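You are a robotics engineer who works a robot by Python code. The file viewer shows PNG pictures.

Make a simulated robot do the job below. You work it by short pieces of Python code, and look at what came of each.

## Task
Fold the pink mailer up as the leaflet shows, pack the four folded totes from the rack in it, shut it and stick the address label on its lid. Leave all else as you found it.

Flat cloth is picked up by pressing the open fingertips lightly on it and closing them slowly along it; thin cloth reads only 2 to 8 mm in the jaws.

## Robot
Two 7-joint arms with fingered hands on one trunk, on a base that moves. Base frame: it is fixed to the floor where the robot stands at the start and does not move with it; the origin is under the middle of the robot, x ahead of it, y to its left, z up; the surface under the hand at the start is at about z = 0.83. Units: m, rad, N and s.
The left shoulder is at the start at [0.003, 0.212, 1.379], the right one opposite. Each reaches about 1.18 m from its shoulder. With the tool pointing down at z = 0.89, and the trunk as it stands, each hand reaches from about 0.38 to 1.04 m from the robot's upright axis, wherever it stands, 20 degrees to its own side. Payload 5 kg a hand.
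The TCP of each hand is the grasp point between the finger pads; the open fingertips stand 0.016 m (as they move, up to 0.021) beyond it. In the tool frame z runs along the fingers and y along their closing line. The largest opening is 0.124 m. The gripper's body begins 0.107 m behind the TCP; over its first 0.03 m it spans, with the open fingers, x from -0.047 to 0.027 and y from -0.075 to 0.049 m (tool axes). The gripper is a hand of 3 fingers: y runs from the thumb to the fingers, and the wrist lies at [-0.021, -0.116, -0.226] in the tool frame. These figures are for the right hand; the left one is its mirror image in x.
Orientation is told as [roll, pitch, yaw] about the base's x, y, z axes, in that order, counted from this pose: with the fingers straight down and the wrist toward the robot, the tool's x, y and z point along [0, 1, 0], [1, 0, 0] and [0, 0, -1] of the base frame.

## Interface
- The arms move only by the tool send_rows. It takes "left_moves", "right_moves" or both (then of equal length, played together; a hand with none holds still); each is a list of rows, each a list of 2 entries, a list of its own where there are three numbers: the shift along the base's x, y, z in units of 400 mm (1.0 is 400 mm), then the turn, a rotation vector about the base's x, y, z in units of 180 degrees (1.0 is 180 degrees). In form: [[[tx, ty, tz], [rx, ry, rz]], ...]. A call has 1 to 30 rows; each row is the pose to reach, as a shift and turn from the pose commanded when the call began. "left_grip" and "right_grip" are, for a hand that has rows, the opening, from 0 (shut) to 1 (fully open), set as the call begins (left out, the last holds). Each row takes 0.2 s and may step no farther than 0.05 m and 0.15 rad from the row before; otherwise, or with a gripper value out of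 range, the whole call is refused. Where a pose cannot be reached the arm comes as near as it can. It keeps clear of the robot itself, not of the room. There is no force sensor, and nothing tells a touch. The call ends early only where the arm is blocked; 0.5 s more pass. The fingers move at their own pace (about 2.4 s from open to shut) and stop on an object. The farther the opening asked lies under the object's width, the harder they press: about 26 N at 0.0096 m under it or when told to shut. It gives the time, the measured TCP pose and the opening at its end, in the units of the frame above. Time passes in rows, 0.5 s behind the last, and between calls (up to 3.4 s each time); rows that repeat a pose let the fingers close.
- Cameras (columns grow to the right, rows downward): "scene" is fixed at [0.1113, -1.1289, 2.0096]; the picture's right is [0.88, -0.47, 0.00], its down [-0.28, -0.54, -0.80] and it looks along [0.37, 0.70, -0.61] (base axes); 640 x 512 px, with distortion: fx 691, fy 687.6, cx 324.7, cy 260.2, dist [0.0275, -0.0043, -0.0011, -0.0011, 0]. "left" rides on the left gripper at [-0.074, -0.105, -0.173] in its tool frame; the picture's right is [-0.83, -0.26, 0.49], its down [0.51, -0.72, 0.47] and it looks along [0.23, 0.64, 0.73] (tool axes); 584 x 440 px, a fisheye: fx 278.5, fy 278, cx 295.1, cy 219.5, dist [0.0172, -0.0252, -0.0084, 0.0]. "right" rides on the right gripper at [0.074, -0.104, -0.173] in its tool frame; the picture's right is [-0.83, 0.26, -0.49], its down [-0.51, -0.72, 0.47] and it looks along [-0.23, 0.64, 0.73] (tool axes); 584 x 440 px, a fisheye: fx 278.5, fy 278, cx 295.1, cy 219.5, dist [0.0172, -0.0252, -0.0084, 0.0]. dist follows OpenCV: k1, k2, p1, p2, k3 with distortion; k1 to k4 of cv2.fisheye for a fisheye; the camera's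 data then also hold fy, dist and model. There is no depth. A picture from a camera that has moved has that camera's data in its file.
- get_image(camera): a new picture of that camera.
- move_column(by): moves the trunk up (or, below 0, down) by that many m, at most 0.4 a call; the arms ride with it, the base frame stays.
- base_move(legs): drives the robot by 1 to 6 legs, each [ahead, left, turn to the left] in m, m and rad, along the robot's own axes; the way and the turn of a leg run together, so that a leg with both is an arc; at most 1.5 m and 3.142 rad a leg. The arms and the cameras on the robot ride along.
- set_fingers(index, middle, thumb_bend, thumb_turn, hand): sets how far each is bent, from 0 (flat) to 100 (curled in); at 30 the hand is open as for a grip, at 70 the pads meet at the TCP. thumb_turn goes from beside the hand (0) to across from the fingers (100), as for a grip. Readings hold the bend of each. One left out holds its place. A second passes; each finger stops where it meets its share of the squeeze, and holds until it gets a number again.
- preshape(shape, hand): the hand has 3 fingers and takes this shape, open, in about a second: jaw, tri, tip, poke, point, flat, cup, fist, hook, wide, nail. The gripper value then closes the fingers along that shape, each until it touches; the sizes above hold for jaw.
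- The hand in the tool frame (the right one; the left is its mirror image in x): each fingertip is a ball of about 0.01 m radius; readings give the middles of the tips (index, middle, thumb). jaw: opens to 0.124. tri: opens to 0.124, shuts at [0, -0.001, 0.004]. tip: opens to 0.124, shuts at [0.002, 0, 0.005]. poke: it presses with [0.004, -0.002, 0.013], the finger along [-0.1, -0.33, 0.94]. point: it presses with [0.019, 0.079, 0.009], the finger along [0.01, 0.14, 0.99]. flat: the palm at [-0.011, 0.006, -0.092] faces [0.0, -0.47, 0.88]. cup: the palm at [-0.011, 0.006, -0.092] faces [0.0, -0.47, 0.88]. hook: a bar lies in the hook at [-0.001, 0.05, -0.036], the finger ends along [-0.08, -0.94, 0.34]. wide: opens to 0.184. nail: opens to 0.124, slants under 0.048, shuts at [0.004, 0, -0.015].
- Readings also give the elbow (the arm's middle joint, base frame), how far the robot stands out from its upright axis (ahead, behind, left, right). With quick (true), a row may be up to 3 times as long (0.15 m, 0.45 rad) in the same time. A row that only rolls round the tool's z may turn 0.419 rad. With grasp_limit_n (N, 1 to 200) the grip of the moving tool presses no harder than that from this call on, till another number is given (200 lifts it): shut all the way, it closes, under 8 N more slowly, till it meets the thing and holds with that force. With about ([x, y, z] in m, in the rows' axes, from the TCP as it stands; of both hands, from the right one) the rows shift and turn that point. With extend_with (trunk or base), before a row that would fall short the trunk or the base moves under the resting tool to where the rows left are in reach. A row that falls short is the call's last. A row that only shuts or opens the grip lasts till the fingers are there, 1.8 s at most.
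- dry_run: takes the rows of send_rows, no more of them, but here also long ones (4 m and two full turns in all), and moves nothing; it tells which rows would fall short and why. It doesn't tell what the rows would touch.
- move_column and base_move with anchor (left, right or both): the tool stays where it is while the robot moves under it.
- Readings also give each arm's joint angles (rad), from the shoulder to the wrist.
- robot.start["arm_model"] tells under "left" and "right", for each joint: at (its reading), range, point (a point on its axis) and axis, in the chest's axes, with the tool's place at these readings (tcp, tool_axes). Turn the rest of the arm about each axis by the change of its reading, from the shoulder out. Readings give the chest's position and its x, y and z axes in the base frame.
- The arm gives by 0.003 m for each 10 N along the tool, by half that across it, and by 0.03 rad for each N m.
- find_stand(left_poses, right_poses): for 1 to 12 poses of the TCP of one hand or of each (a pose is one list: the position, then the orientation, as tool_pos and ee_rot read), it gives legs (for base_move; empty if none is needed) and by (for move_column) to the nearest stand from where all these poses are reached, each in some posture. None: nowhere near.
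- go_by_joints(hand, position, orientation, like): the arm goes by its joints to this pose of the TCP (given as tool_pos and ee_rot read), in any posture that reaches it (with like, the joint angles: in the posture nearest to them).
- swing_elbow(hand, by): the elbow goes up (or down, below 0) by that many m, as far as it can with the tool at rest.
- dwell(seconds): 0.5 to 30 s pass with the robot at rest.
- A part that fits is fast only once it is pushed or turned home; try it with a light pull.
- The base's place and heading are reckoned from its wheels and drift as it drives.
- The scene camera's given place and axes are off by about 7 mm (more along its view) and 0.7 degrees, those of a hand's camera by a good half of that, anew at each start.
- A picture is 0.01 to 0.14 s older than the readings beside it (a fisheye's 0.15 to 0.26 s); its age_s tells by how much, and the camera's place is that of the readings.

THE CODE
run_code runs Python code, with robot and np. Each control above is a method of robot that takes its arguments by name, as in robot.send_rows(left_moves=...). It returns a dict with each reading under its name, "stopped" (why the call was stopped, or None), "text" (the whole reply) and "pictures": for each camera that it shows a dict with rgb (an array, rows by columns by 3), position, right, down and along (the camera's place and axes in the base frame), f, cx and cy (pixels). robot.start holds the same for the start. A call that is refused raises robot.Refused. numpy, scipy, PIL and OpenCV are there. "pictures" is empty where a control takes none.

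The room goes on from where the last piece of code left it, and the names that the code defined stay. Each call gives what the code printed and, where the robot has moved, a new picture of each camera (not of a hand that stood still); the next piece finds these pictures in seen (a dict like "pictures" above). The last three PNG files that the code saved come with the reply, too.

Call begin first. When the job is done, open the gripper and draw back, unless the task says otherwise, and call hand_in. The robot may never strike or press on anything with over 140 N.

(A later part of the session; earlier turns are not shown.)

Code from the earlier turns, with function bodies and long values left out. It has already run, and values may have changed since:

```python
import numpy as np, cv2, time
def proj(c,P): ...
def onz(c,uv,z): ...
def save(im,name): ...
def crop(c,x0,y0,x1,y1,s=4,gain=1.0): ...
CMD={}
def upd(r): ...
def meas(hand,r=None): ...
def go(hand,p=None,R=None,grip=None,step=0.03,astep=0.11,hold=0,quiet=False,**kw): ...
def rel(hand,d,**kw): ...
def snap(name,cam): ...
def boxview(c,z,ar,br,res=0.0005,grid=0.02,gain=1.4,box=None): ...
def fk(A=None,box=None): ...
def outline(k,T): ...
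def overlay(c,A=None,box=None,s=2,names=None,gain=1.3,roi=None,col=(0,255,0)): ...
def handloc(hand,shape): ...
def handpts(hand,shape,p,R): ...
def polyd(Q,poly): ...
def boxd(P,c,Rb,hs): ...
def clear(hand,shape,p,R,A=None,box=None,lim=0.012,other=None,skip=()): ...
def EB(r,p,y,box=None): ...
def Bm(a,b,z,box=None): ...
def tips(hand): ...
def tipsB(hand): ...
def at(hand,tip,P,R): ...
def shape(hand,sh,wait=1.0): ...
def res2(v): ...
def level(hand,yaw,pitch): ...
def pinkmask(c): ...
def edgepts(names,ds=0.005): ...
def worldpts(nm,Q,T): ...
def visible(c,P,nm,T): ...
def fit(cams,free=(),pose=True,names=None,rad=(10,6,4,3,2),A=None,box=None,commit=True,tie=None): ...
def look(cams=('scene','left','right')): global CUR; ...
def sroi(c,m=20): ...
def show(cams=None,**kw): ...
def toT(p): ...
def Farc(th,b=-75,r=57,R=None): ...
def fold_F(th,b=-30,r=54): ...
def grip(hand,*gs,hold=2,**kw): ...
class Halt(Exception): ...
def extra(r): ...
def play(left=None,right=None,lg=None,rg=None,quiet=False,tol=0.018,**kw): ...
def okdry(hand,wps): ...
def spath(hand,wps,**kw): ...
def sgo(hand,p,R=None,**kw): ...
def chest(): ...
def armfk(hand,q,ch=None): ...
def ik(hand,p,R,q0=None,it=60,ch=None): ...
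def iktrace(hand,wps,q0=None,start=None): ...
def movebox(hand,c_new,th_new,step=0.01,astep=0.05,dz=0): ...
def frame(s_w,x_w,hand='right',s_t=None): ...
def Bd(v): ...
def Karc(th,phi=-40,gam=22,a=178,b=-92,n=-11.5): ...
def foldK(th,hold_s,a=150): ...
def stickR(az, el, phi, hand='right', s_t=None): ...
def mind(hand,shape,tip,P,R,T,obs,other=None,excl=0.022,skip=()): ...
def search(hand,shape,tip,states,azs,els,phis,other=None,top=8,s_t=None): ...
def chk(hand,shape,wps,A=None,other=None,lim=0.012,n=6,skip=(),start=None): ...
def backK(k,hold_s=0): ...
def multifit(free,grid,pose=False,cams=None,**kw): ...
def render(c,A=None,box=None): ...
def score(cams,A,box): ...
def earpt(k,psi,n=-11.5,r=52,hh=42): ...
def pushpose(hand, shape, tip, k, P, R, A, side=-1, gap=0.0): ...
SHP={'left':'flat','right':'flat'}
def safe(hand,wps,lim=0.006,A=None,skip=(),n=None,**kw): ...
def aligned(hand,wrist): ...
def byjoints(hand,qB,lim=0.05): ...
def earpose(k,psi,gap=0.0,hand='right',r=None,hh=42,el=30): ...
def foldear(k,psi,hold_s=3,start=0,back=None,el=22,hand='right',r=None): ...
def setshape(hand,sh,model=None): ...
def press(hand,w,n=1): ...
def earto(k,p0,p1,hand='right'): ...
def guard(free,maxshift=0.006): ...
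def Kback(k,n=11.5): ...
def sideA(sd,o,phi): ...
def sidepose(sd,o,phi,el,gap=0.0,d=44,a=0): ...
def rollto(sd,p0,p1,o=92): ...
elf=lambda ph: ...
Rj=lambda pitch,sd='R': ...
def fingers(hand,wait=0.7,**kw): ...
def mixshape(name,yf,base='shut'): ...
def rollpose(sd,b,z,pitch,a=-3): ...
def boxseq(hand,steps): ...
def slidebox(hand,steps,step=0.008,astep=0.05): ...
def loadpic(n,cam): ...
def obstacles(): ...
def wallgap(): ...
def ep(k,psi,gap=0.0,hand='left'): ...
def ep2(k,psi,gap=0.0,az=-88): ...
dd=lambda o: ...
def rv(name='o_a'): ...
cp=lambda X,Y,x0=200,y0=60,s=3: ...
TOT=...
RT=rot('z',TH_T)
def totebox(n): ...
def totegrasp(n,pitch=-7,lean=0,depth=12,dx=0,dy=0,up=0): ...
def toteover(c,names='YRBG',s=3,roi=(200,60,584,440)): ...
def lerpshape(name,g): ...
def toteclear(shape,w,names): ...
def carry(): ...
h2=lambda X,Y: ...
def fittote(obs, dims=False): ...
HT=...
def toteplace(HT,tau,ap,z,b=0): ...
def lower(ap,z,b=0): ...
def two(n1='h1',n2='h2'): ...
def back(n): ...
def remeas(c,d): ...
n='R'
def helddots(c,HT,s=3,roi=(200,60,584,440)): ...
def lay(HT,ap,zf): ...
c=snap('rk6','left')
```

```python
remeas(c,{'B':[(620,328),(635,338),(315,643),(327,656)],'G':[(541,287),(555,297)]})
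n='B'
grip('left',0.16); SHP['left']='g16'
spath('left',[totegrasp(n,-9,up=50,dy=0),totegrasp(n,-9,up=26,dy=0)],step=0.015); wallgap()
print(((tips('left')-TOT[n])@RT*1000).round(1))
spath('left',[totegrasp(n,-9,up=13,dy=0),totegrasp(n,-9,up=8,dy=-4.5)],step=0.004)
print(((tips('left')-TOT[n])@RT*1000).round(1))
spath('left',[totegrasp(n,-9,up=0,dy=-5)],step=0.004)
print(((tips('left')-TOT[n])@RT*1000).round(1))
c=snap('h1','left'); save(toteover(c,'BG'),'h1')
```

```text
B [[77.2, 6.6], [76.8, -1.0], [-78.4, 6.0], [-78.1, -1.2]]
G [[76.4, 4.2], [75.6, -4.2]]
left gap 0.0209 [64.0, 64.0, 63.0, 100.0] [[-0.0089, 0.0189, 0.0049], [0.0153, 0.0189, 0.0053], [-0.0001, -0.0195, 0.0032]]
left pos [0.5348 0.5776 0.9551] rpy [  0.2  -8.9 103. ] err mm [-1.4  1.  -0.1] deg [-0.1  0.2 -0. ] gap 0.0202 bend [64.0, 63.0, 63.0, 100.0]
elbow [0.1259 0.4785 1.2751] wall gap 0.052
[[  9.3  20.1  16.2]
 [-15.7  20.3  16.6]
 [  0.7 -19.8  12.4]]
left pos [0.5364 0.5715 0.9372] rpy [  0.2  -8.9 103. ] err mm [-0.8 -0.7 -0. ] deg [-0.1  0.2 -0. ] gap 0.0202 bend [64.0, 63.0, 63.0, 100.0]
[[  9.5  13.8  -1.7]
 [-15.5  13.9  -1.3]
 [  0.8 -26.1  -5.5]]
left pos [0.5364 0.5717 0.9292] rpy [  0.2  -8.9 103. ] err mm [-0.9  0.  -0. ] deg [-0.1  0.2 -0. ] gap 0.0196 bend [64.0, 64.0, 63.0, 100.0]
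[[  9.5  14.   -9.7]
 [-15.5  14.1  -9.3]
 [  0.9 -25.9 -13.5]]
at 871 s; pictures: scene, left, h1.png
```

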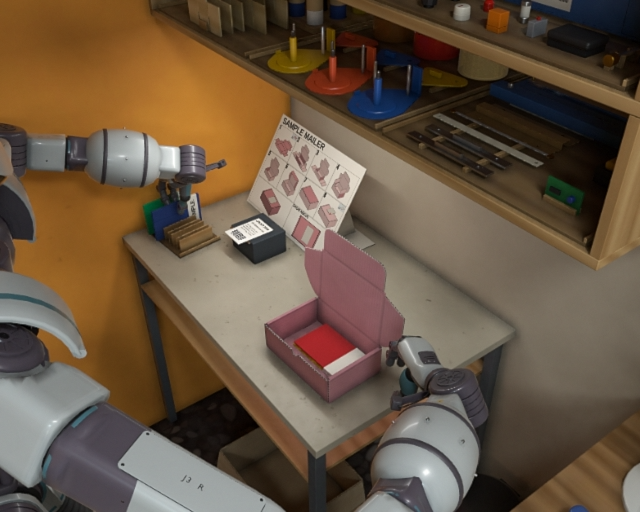

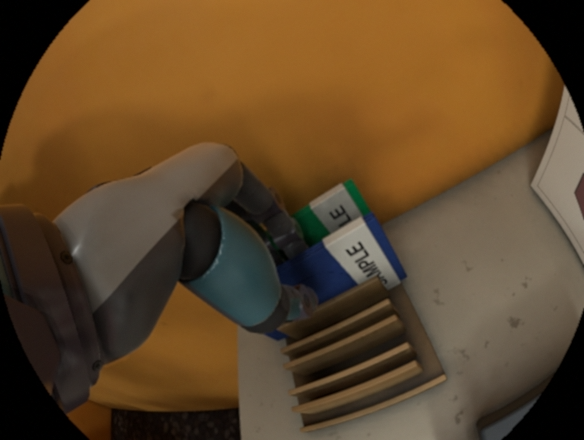

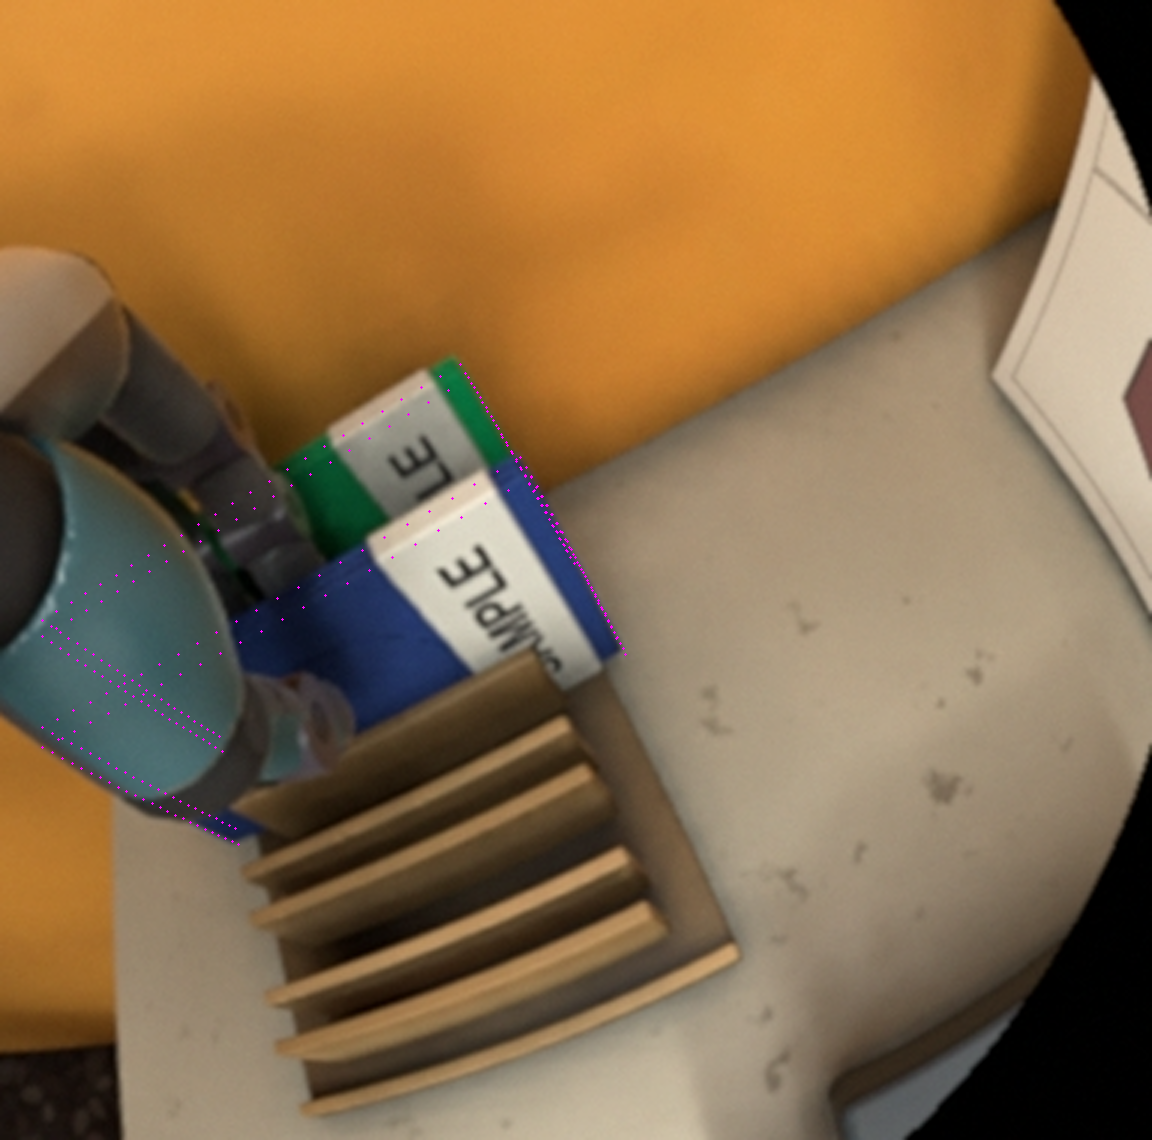

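```python
go('left',grip=0.0,hold=5,grasp_limit_n=16); SHP['left']='g06'
print(((tips('left')-TOT[n])@RT*1000).round(1))
spath('left',[totegrasp(n,-7,up=1,dy=-16)],step=0.002,astep=0.01)
c=snap('h1','left'); save(toteover(c,'BG'),'h1')
spath('left',[totegrasp(n,-7,up=3,dy=-14),totegrasp(n,-7,up=22,dy=-14)],step=0.004)
c=snap('h2','left'); save(toteover(c,'G'),'h2')
```

```text
left pos [0.5365 0.5718 0.9291] rpy [  0.2  -8.9 103. ] err mm [-0.8  0.1 -0.1] deg [-0.1  0.2 -0. ] gap 0.0065 bend [70.0, 69.0, 68.0, 100.0]
[[  9.1   7.4  -9.9]
 [-13.5   7.2 -10.8]
 [  1.  -16.4 -12.8]]
left pos [0.5391 0.5601 0.9319] rpy [  0.2  -7.  103. ] err mm [-0.7 -1.   1.6] deg [-0.1  0.2 -0.1] gap 0.0063 bend [70.0, 69.0, 68.0, 100.0]
left pos [0.538  0.5624 0.9518] rpy [  0.2  -7.  102.8] err mm [-1.3 -0.7  0.5] deg [-0.1  0.2 -0.2] gap 0.0063 bend [70.0, 69.0, 68.0, 100.0]
at 877 s; pictures: scene, left, h1.png, h2.png
```

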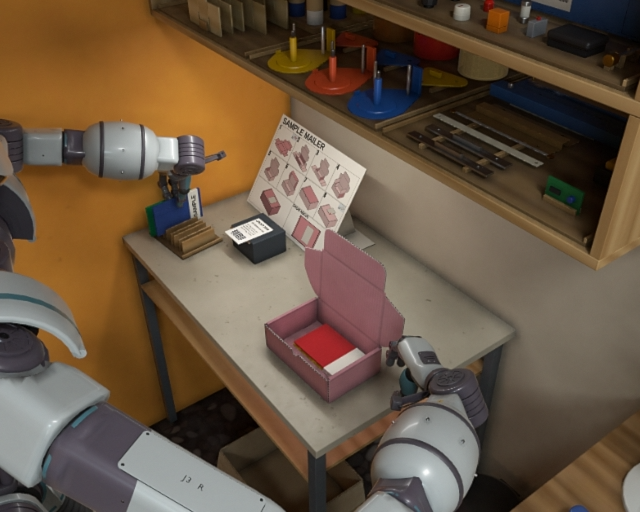

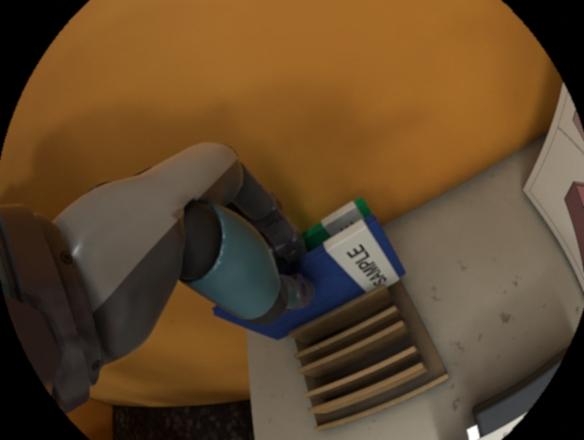

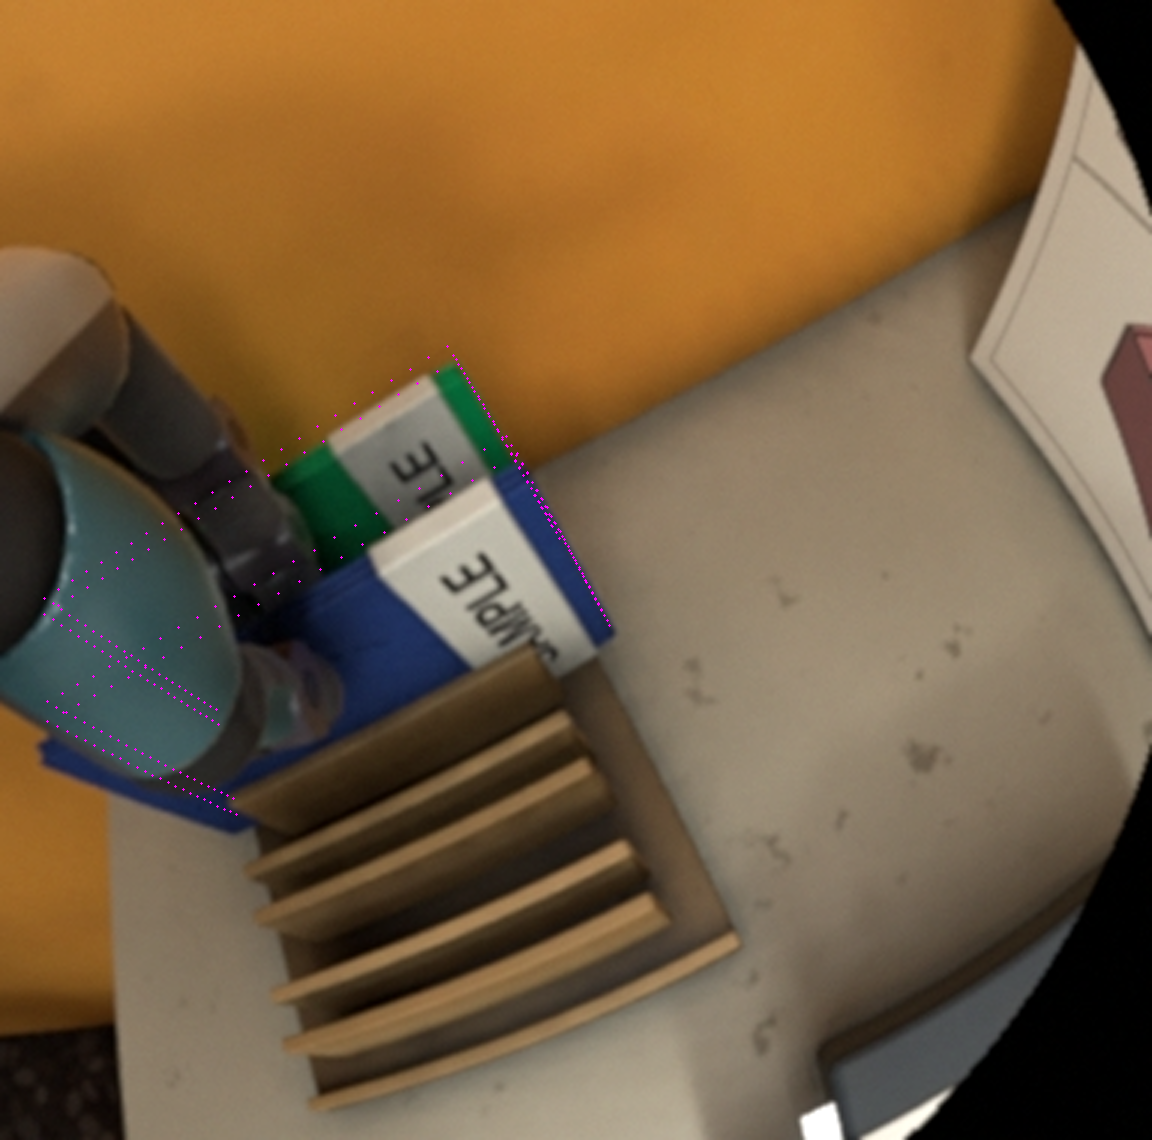

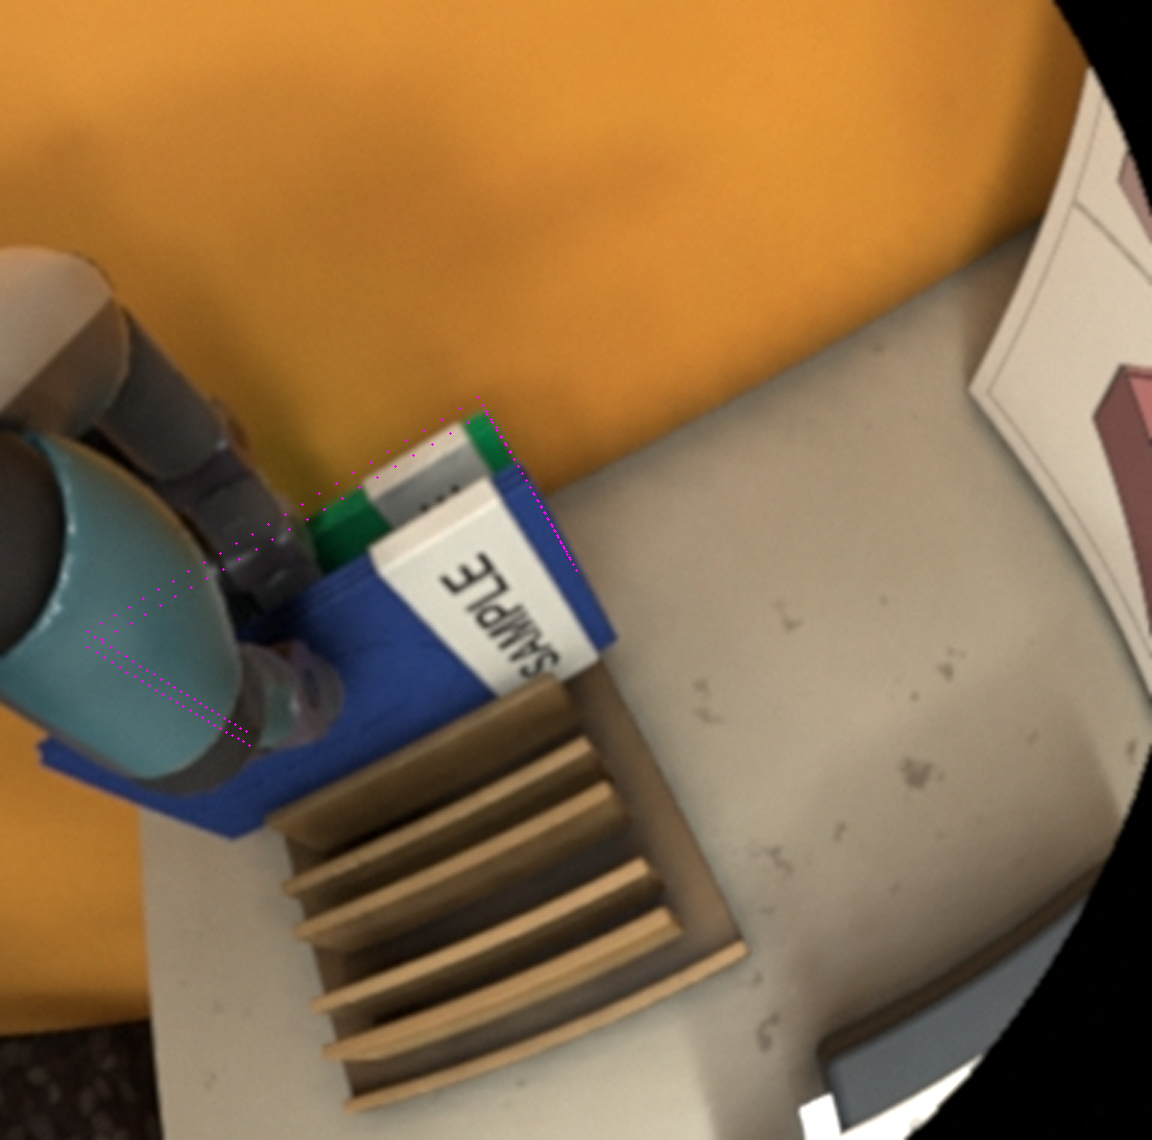

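```python
rel('left',[0,0,0.075],step=0.015)
spath('left',carry(),step=0.025,astep=0.1); upd(robot.dwell(seconds=0.5))
save(helddots(snap('a','left'),HT),'h0'); save(helddots(snap('b','right'),HT,5,(120,50,330,260)),'h1')
```

```text
left pos [0.5387 0.5627 1.0251] rpy [  0.2  -7.  103. ] err mm [-0.6 -0.4 -1.2] deg [-0.1  0.2 -0.1] gap 0.0063 bend [70.0, 69.0, 68.0, 100.0]
left pos [ 0.6357 -0.0993  1.0262] rpy [ -0.1 -20.   11.1] err mm [-1.3 -0.4  0.7] deg [-0.1 -0.   0.1] gap 0.005 bend [69.0, 69.0, 68.0, 100.0]
at 885 s; pictures: scene, left, h0.png, h1.png
```

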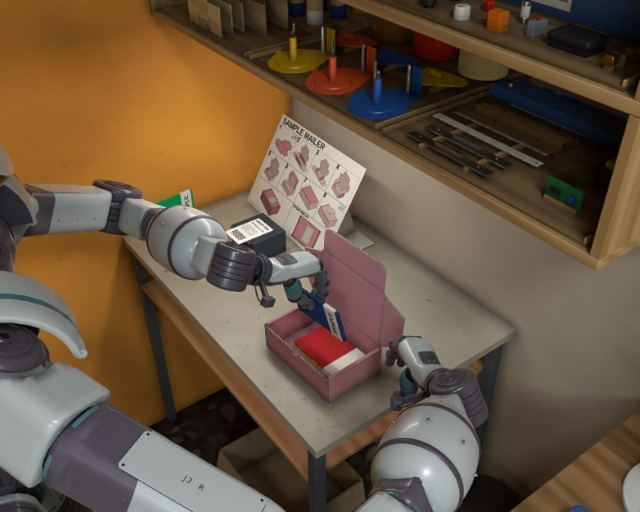

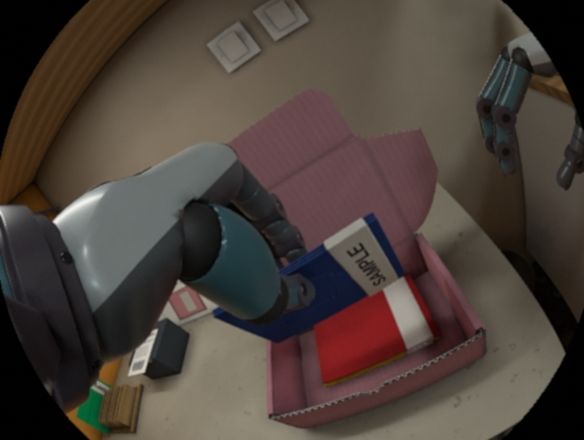

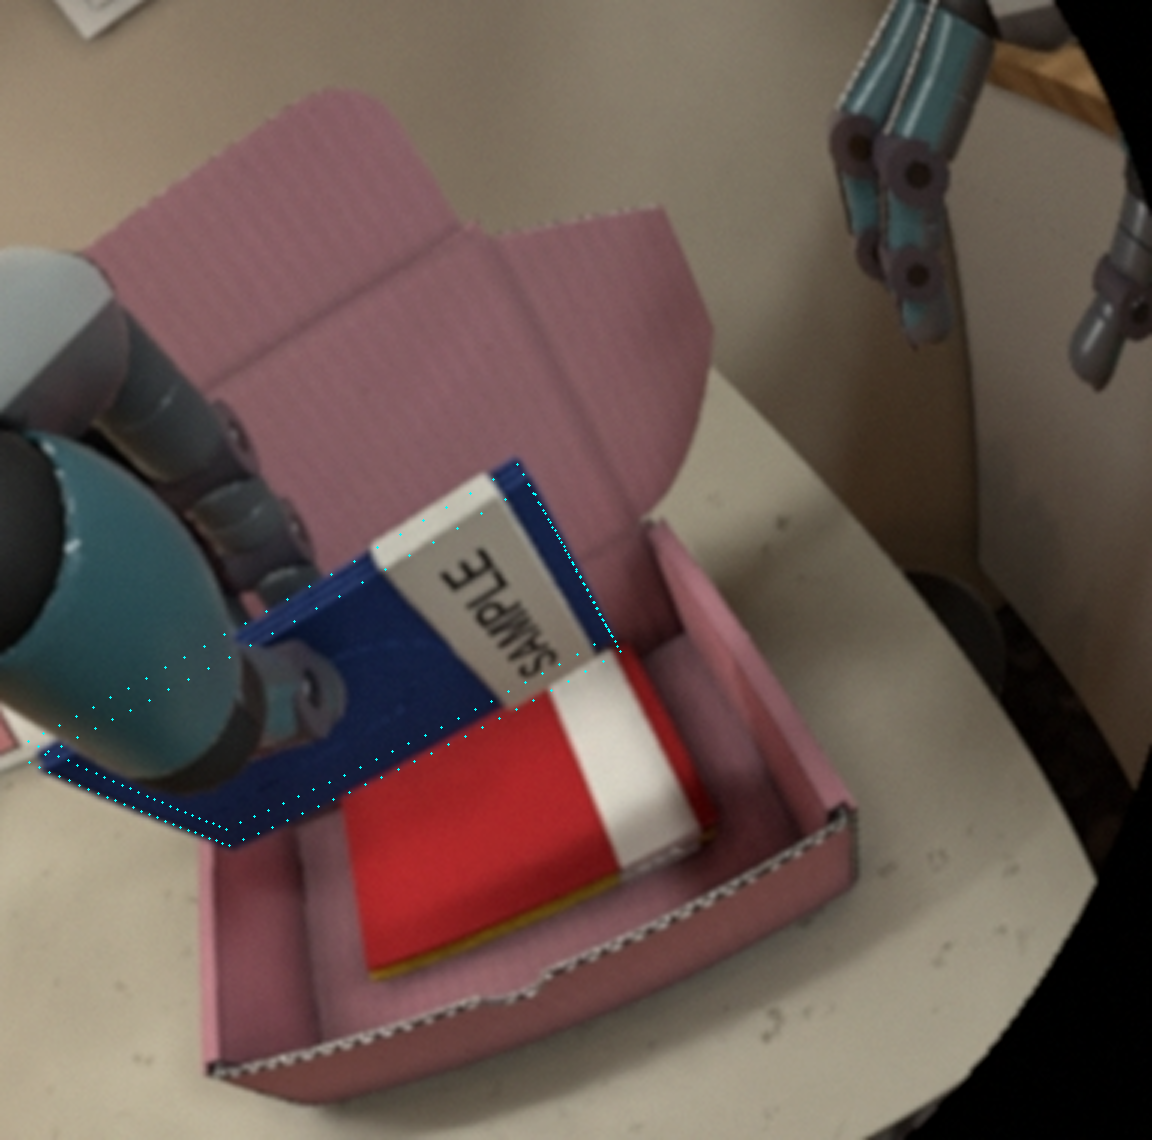

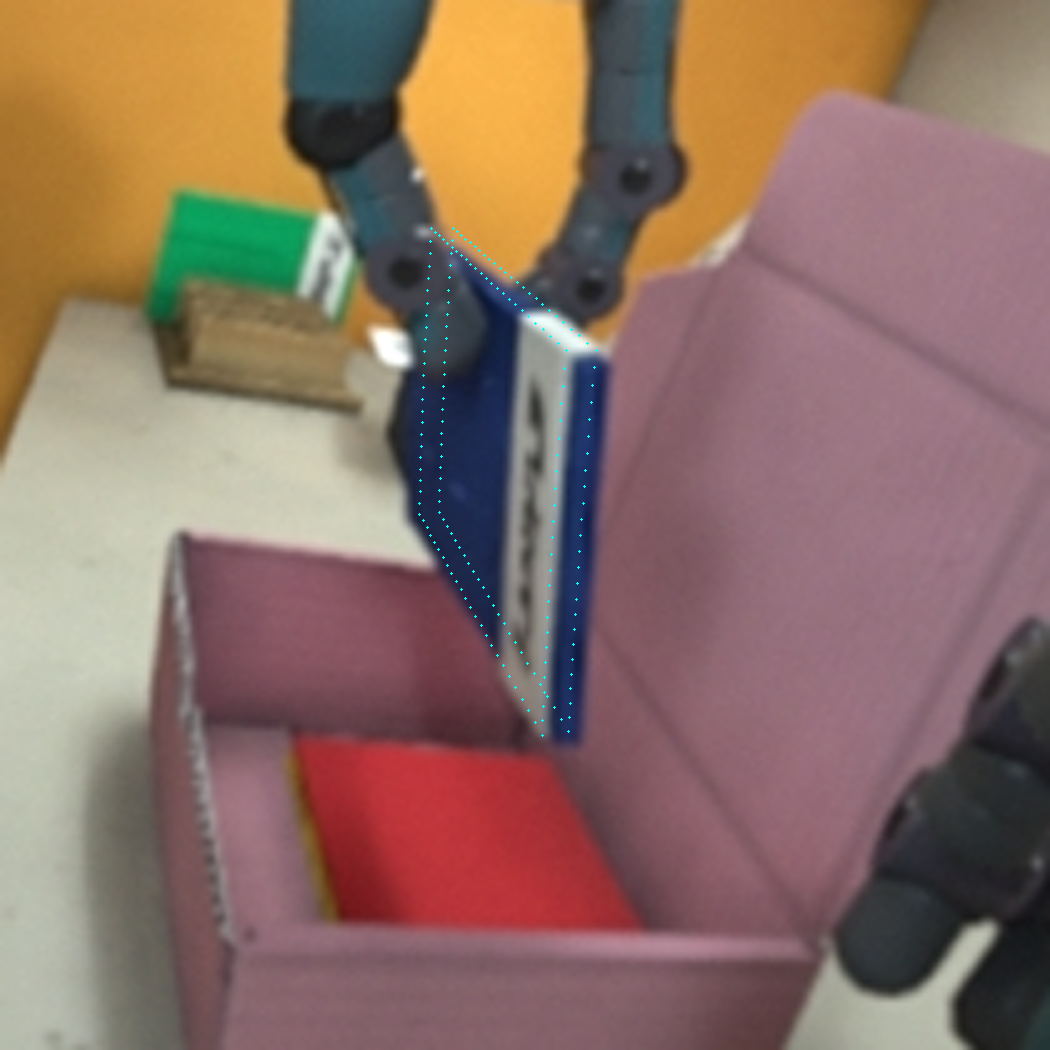

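```python
lay(HT,62,18.5)
back('G'); c=snap('rk7','left'); save(toteover(c,'G'),'h2')
```

```text
left pos [ 0.6646 -0.0982  0.9213] rpy [  0.6 -44.9  10.6] err mm [-1.1 -1.4  0.6] deg [0.  0.1 0.1] gap 0.0042 bend [69.0, 70.0, 68.0, 100.0]
left gap 0.036 [58.0, 58.0, 59.0, 100.0] [[-0.0091, 0.0283, 0.0056], [0.016, 0.029, 0.0053], [0.0006, -0.0289, 0.0042]]
left pos [ 0.6389 -0.0993  0.8761] rpy [ 0.1 -5.1 11. ] err mm [-0.3 -0.9 -0. ] deg [ 0.1 -0.1  0.1] gap 0.0361 bend [58.0, 58.0, 59.0, 100.0]
fit: c [ 0.6561 -0.0956  0.8305] th 10.97 {'F': 87.4, 'K': 86.9, 'lid': -0.4} n 2371 med px 0.50 shift [-0.6 -0.5  0. ]
left pos [0.4682 0.5283 1.0001] rpy [-0.1  0.2 84.9] err mm [-1.8 -1.7  0.1] deg [-0.2 -0.  -0.1] gap 0.0361 bend [58.0, 58.0, 59.0, 100.0]
elbow [0.0394 0.4994 1.4023] wall gap 0.019
at 903 s; pictures: scene, left, h0.png, h1.png, h2.png
```

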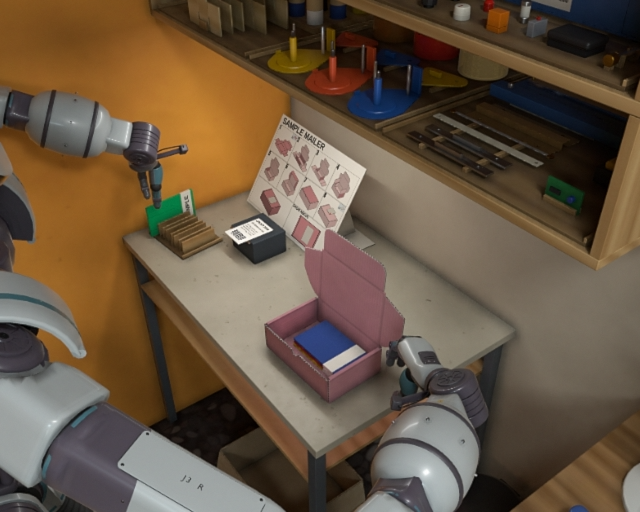

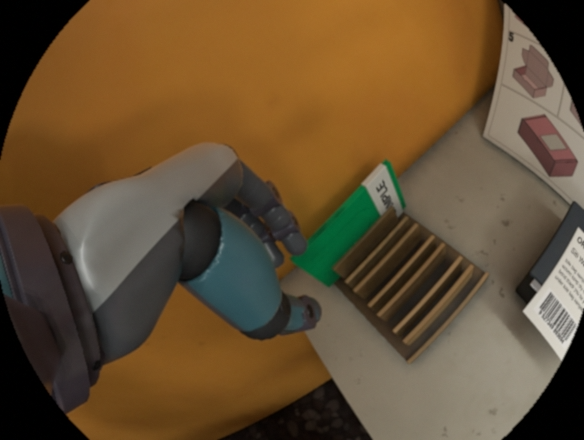

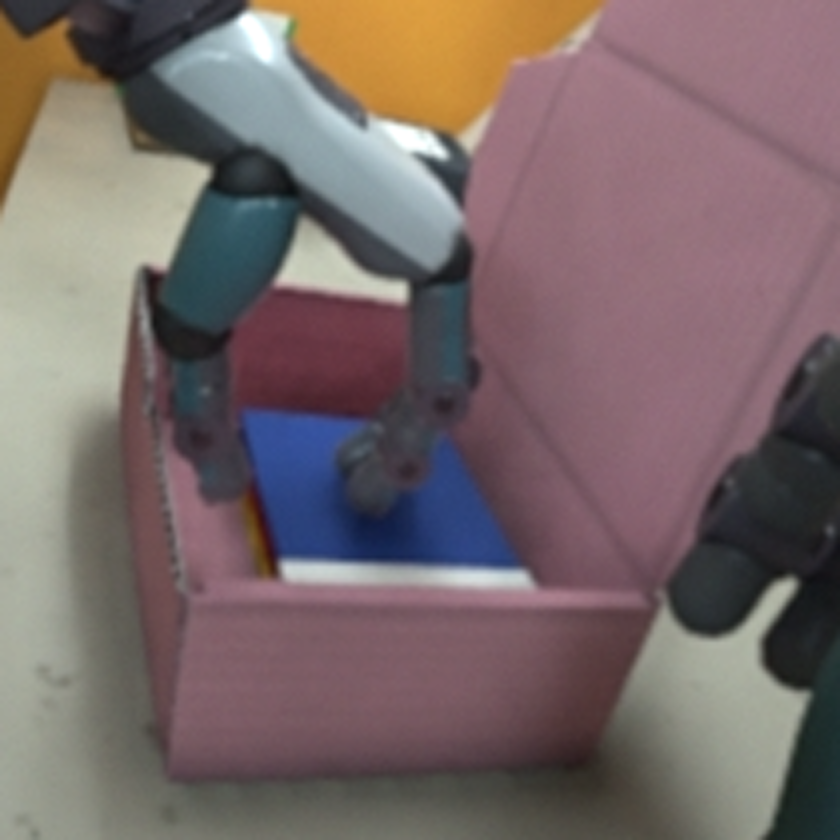

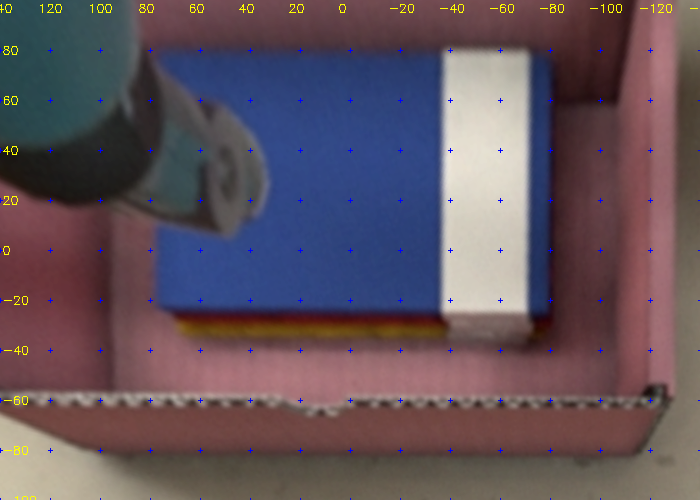

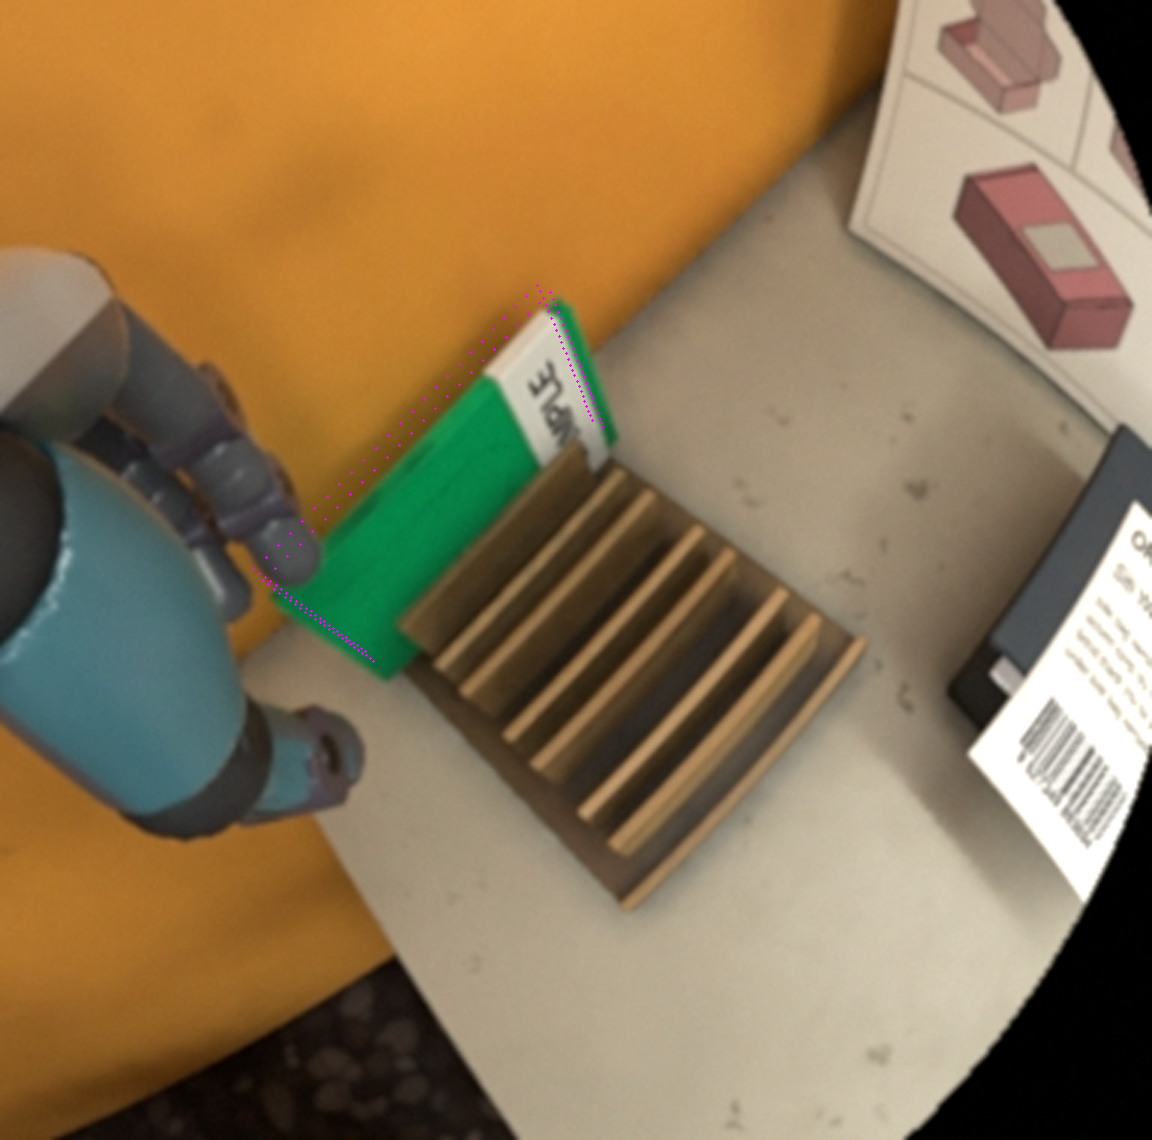

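```python
remeas(c,{'G':[(559,298),(573,307),(268,597),(280,608)]})
P=np.array([onz(c,cp(*q),0.937)[0] for q in [(559,298),(573,307),(268,597),(280,608)]]); TOT['G']=P.mean(0); print(toT(TOT['G']))
print('rack base corner',toT(onz(c,cp(627,912),0.8305)[0]))
n='G'
for pt,dy,up in ((-20,0,26),(-20,0,13),(-16,-5,5),(-16,-5,0)): print(pt,dy,toteclear('g16',totegrasp(n,pt,dy=dy,up=up),'G'))
w=[totegrasp(n,-20,up=50,dy=-10),totegrasp(n,-16,dy=-5),totegrasp(n,-14,dy=-5,up=50),totegrasp(n,-10,dy=-25,up=95)]; iktrace('left',w); okdry('left',w)
```

```text
G [[76.6, -8.4], [76.2, -16.2], [-79.4, -10.5], [-78.5, -17.9]]
[144.  917.5 106.5]
rack base corner [ 89.  761.2   0. ]
-20 0 {'G': (7.8, 'thumb'), 'wall': 12.6}
-20 0 {'G': (6.3, 'thumb'), 'wall': 12.6}
-16 -5 {'G': (0.8, 'index'), 'wall': 13.2}
-16 -5 {'G': (0.8, 'index'), 'wall': 13.2}
  q [ 0.76  1.32 -0.93  1.6   0.48 -1.79  2.06] err 0.000 margin 0.21 elbow [0.13 0.47 1.27] wrist [0.55 0.41 1.15]
  q [ 0.74  1.3  -0.96  1.53  0.53 -1.68  2.09] err 0.000 margin 0.27 elbow [0.13 0.47 1.26] wrist [0.55 0.43 1.11]
  q [ 0.79  1.36 -0.95  1.58  0.6  -1.71  2.04] err 0.000 margin 0.29 elbow [0.12 0.48 1.29] wrist [0.55 0.43 1.17]
  q [ 0.88  1.4  -0.96  1.64  0.7  -1.75  2.01] err 0.000 margin 0.25 elbow [0.12 0.48 1.31] wrist [0.55 0.43 1.23]
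at 903 s; pictures: scene
```

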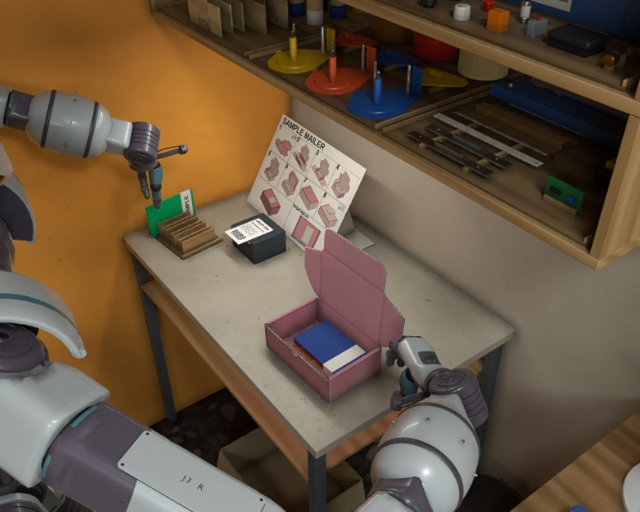

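```python
grip('left',0.16); SHP['left']='g16'
spath('left',[totegrasp(n,-18,up=50,dy=-15),totegrasp(n,-18,up=28,dy=0)],step=0.012,astep=0.08); wallgap()
print(((tips('left')-TOT[n])@RT*1000).round(1))
spath('left',[totegrasp(n,-18,up=12,dy=0),totegrasp(n,-14,up=0,dy=-3)],step=0.004)
print(((tips('left')-TOT[n])@RT*1000).round(1))
c=snap('h1','left'); save(toteover(c,'G'),'h1')
go('left',grip=0.0,hold=5,grasp_limit_n=16); SHP['left']='g06'
print(((tips('left')-TOT[n])@RT*1000).round(1))
spath('left',[totegrasp(n,-12,up=20,dy=-3)],step=0.004)
c=snap('h2','left'); save(toteover(c,''),'h2')
```

```text
left gap 0.0204 [64.0, 64.0, 64.0, 100.0] [[-0.0086, 0.0199, 0.0042], [0.015, 0.0191, 0.0046], [-0.0003, -0.0212, 0.0039]]
left pos [0.5273 0.602  0.9569] rpy [ 1.000e-01 -1.800e+01  1.027e+02] err mm [-0.9 -1.7 -0.2] deg [-0.   0.1 -0.3] gap 0.0203 bend [64.0, 64.0, 64.0, 100.0]
elbow [0.1283 0.4747 1.2739] wall gap 0.056
[[  9.   17.4  22. ]
 [-14.7  16.9  21.5]
 [  0.4 -21.8   9.6]]
left pos [0.5295 0.5998 0.9297] rpy [-1.00e-01 -1.40e+01  1.03e+02] err mm [ 0.7 -1.3  0.5] deg [ 0.  -0.1 -0.1] gap 0.0203 bend [64.0, 64.0, 64.0, 100.0]
[[ 10.5  14.9  -6.6]
 [-13.1  14.2  -7.2]
 [  2.2 -25.1 -16.2]]
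left pos [0.5294 0.5997 0.9298] rpy [-1.000e-01 -1.390e+01  1.029e+02] err mm [ 0.6 -1.4  0.6] deg [-0.1 -0.1 -0.2] gap 0.006 bend [70.0, 69.0, 69.0, 100.0]
[[  9.4   6.9  -8.5]
 [-14.4   7.   -9.9]
 [  1.4 -16.8 -12.8]]
left pos [0.5286 0.5999 0.9496] rpy [ 1.000e-01 -1.180e+01  1.028e+02] err mm [-0.2 -1.3  0.4] deg [-0.2  0.  -0.3] gap 0.006 bend [70.0, 69.0, 69.0, 100.0]
at 913 s; pictures: scene, left, h1.png, h2.png
```

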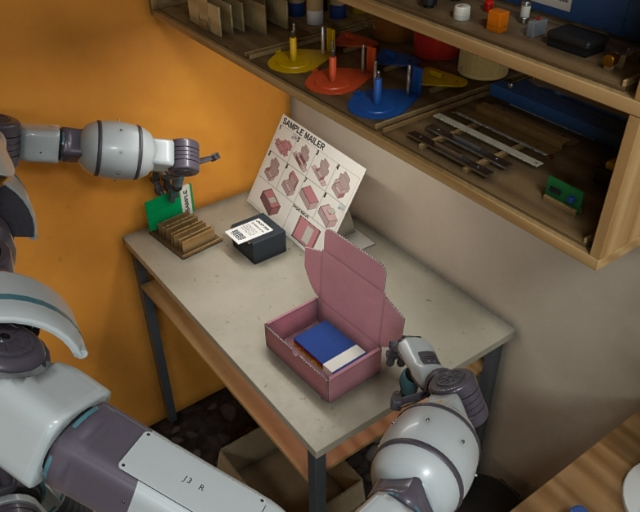

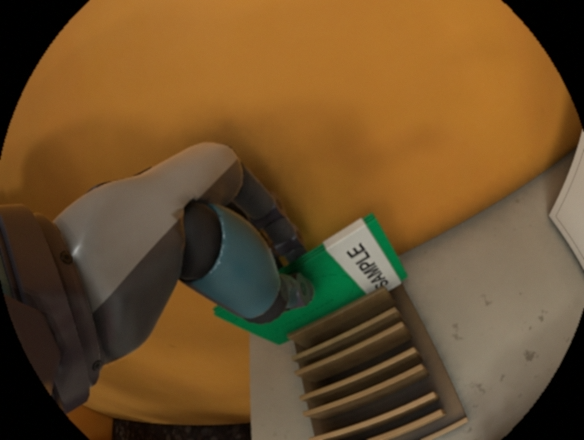

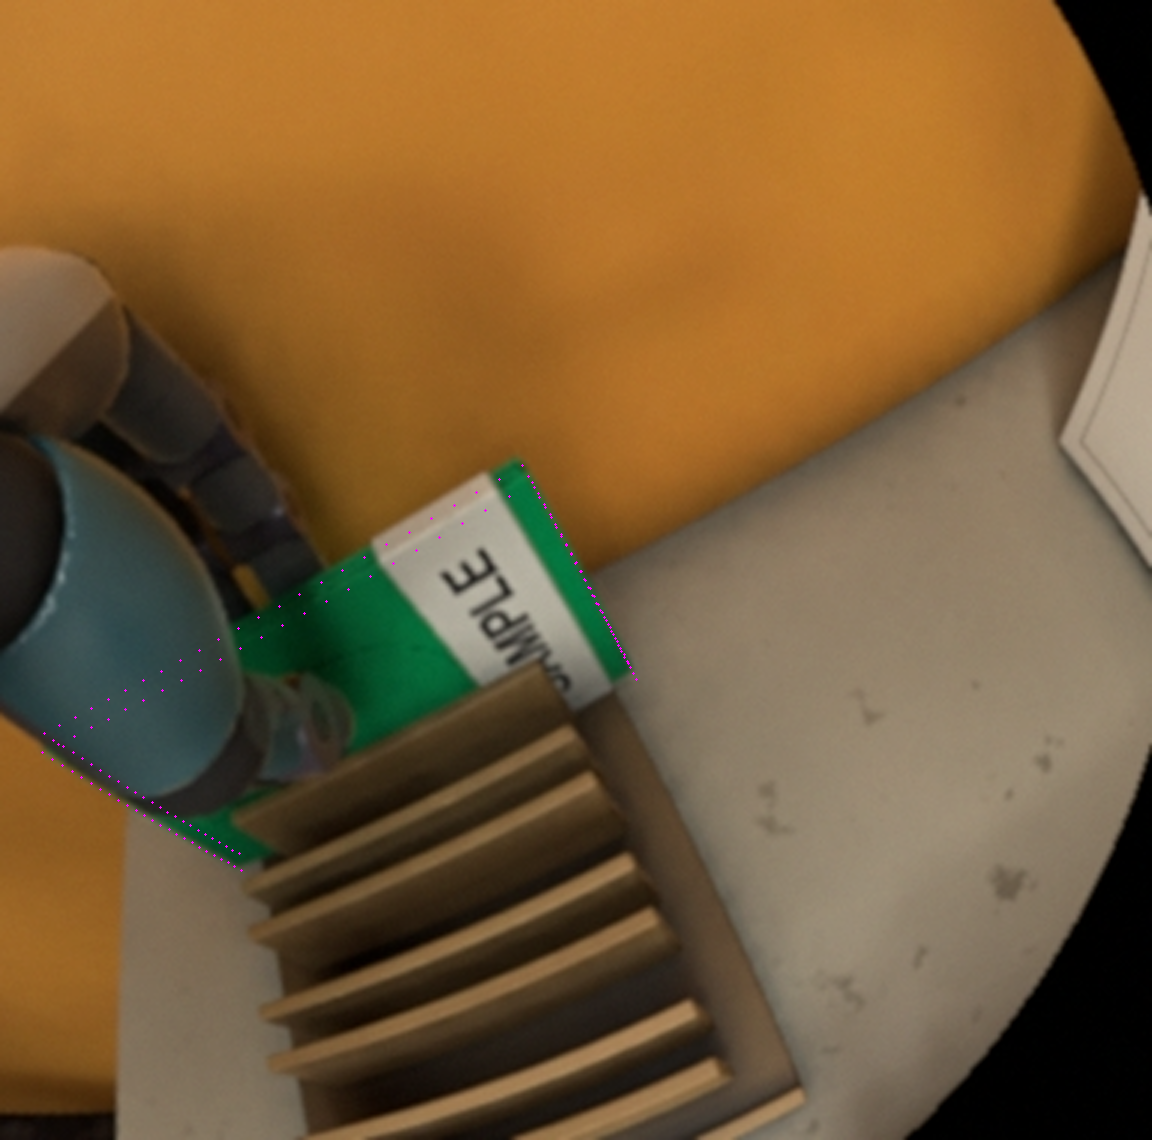

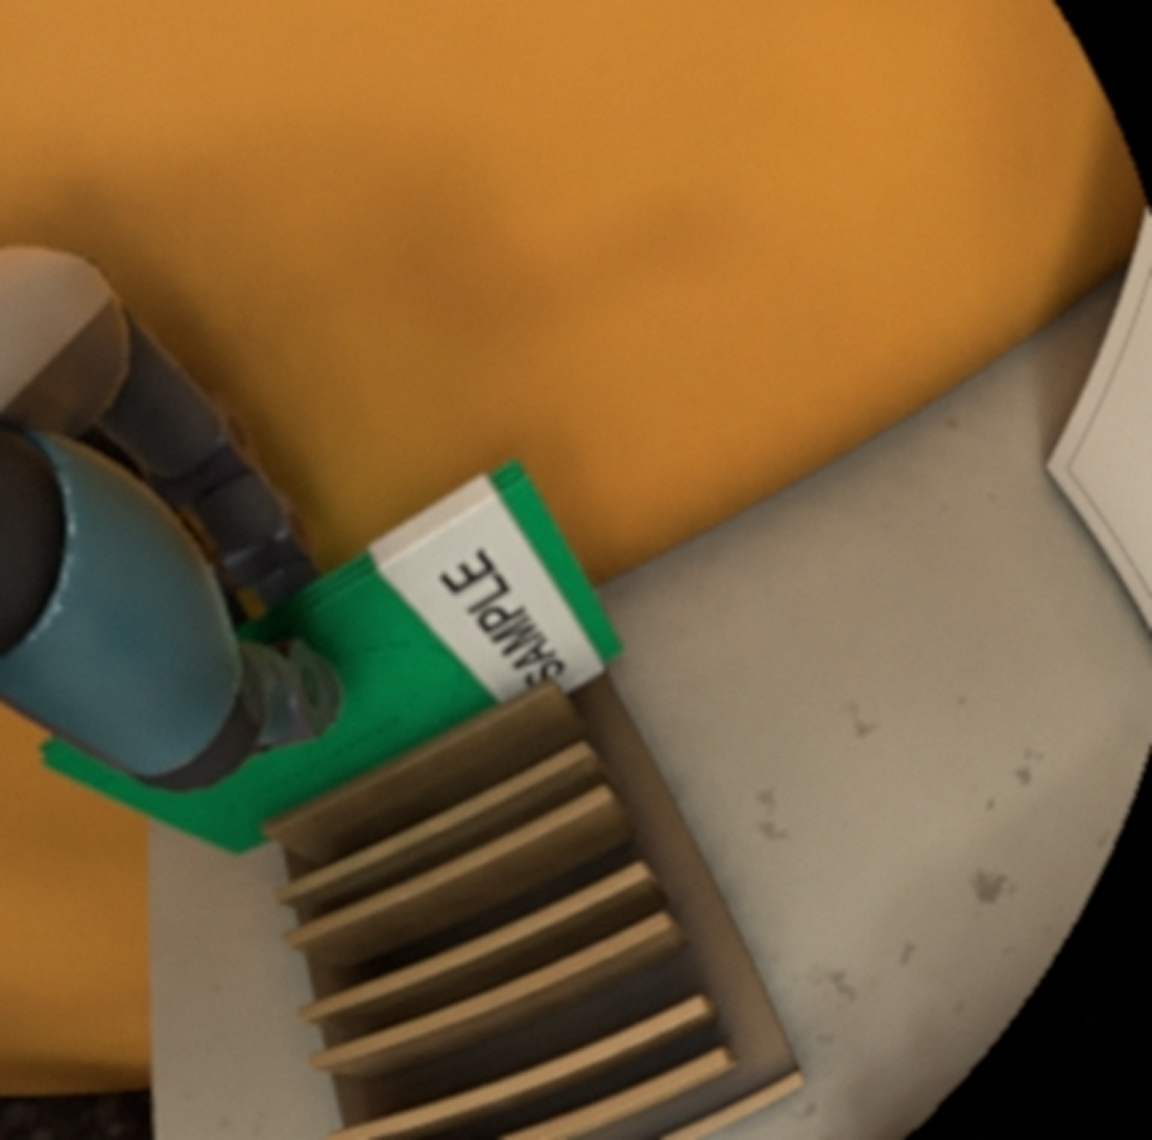

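```python
spath('left',[totegrasp(n,-12,up=60,dy=-3),totegrasp(n,-10,up=95,dy=-25)],step=0.012)
spath('left',carry(),step=0.025,astep=0.1); upd(robot.dwell(seconds=0.5))
save(helddots(snap('a','left'),HT),'h0'); save(helddots(snap('b','right'),HT,5,(120,50,330,260)),'h1')
```

```text
left pos [0.5327 0.5774 1.0253] rpy [ 1.000e-01 -9.800e+00  1.031e+02] err mm [-1.  -2.6  1.1] deg [-0.2  0.1  0.1] gap 0.006 bend [70.0, 69.0, 69.0, 100.0]
left pos [ 0.6348 -0.0996  1.026 ] rpy [  0.  -20.1  10.7] err mm [-1.6 -0.2  0.5] deg [ 0.  -0.1 -0.3] gap 0.006 bend [70.0, 69.0, 69.0, 100.0]
at 922 s; pictures: scene, left, h0.png, h1.png
```

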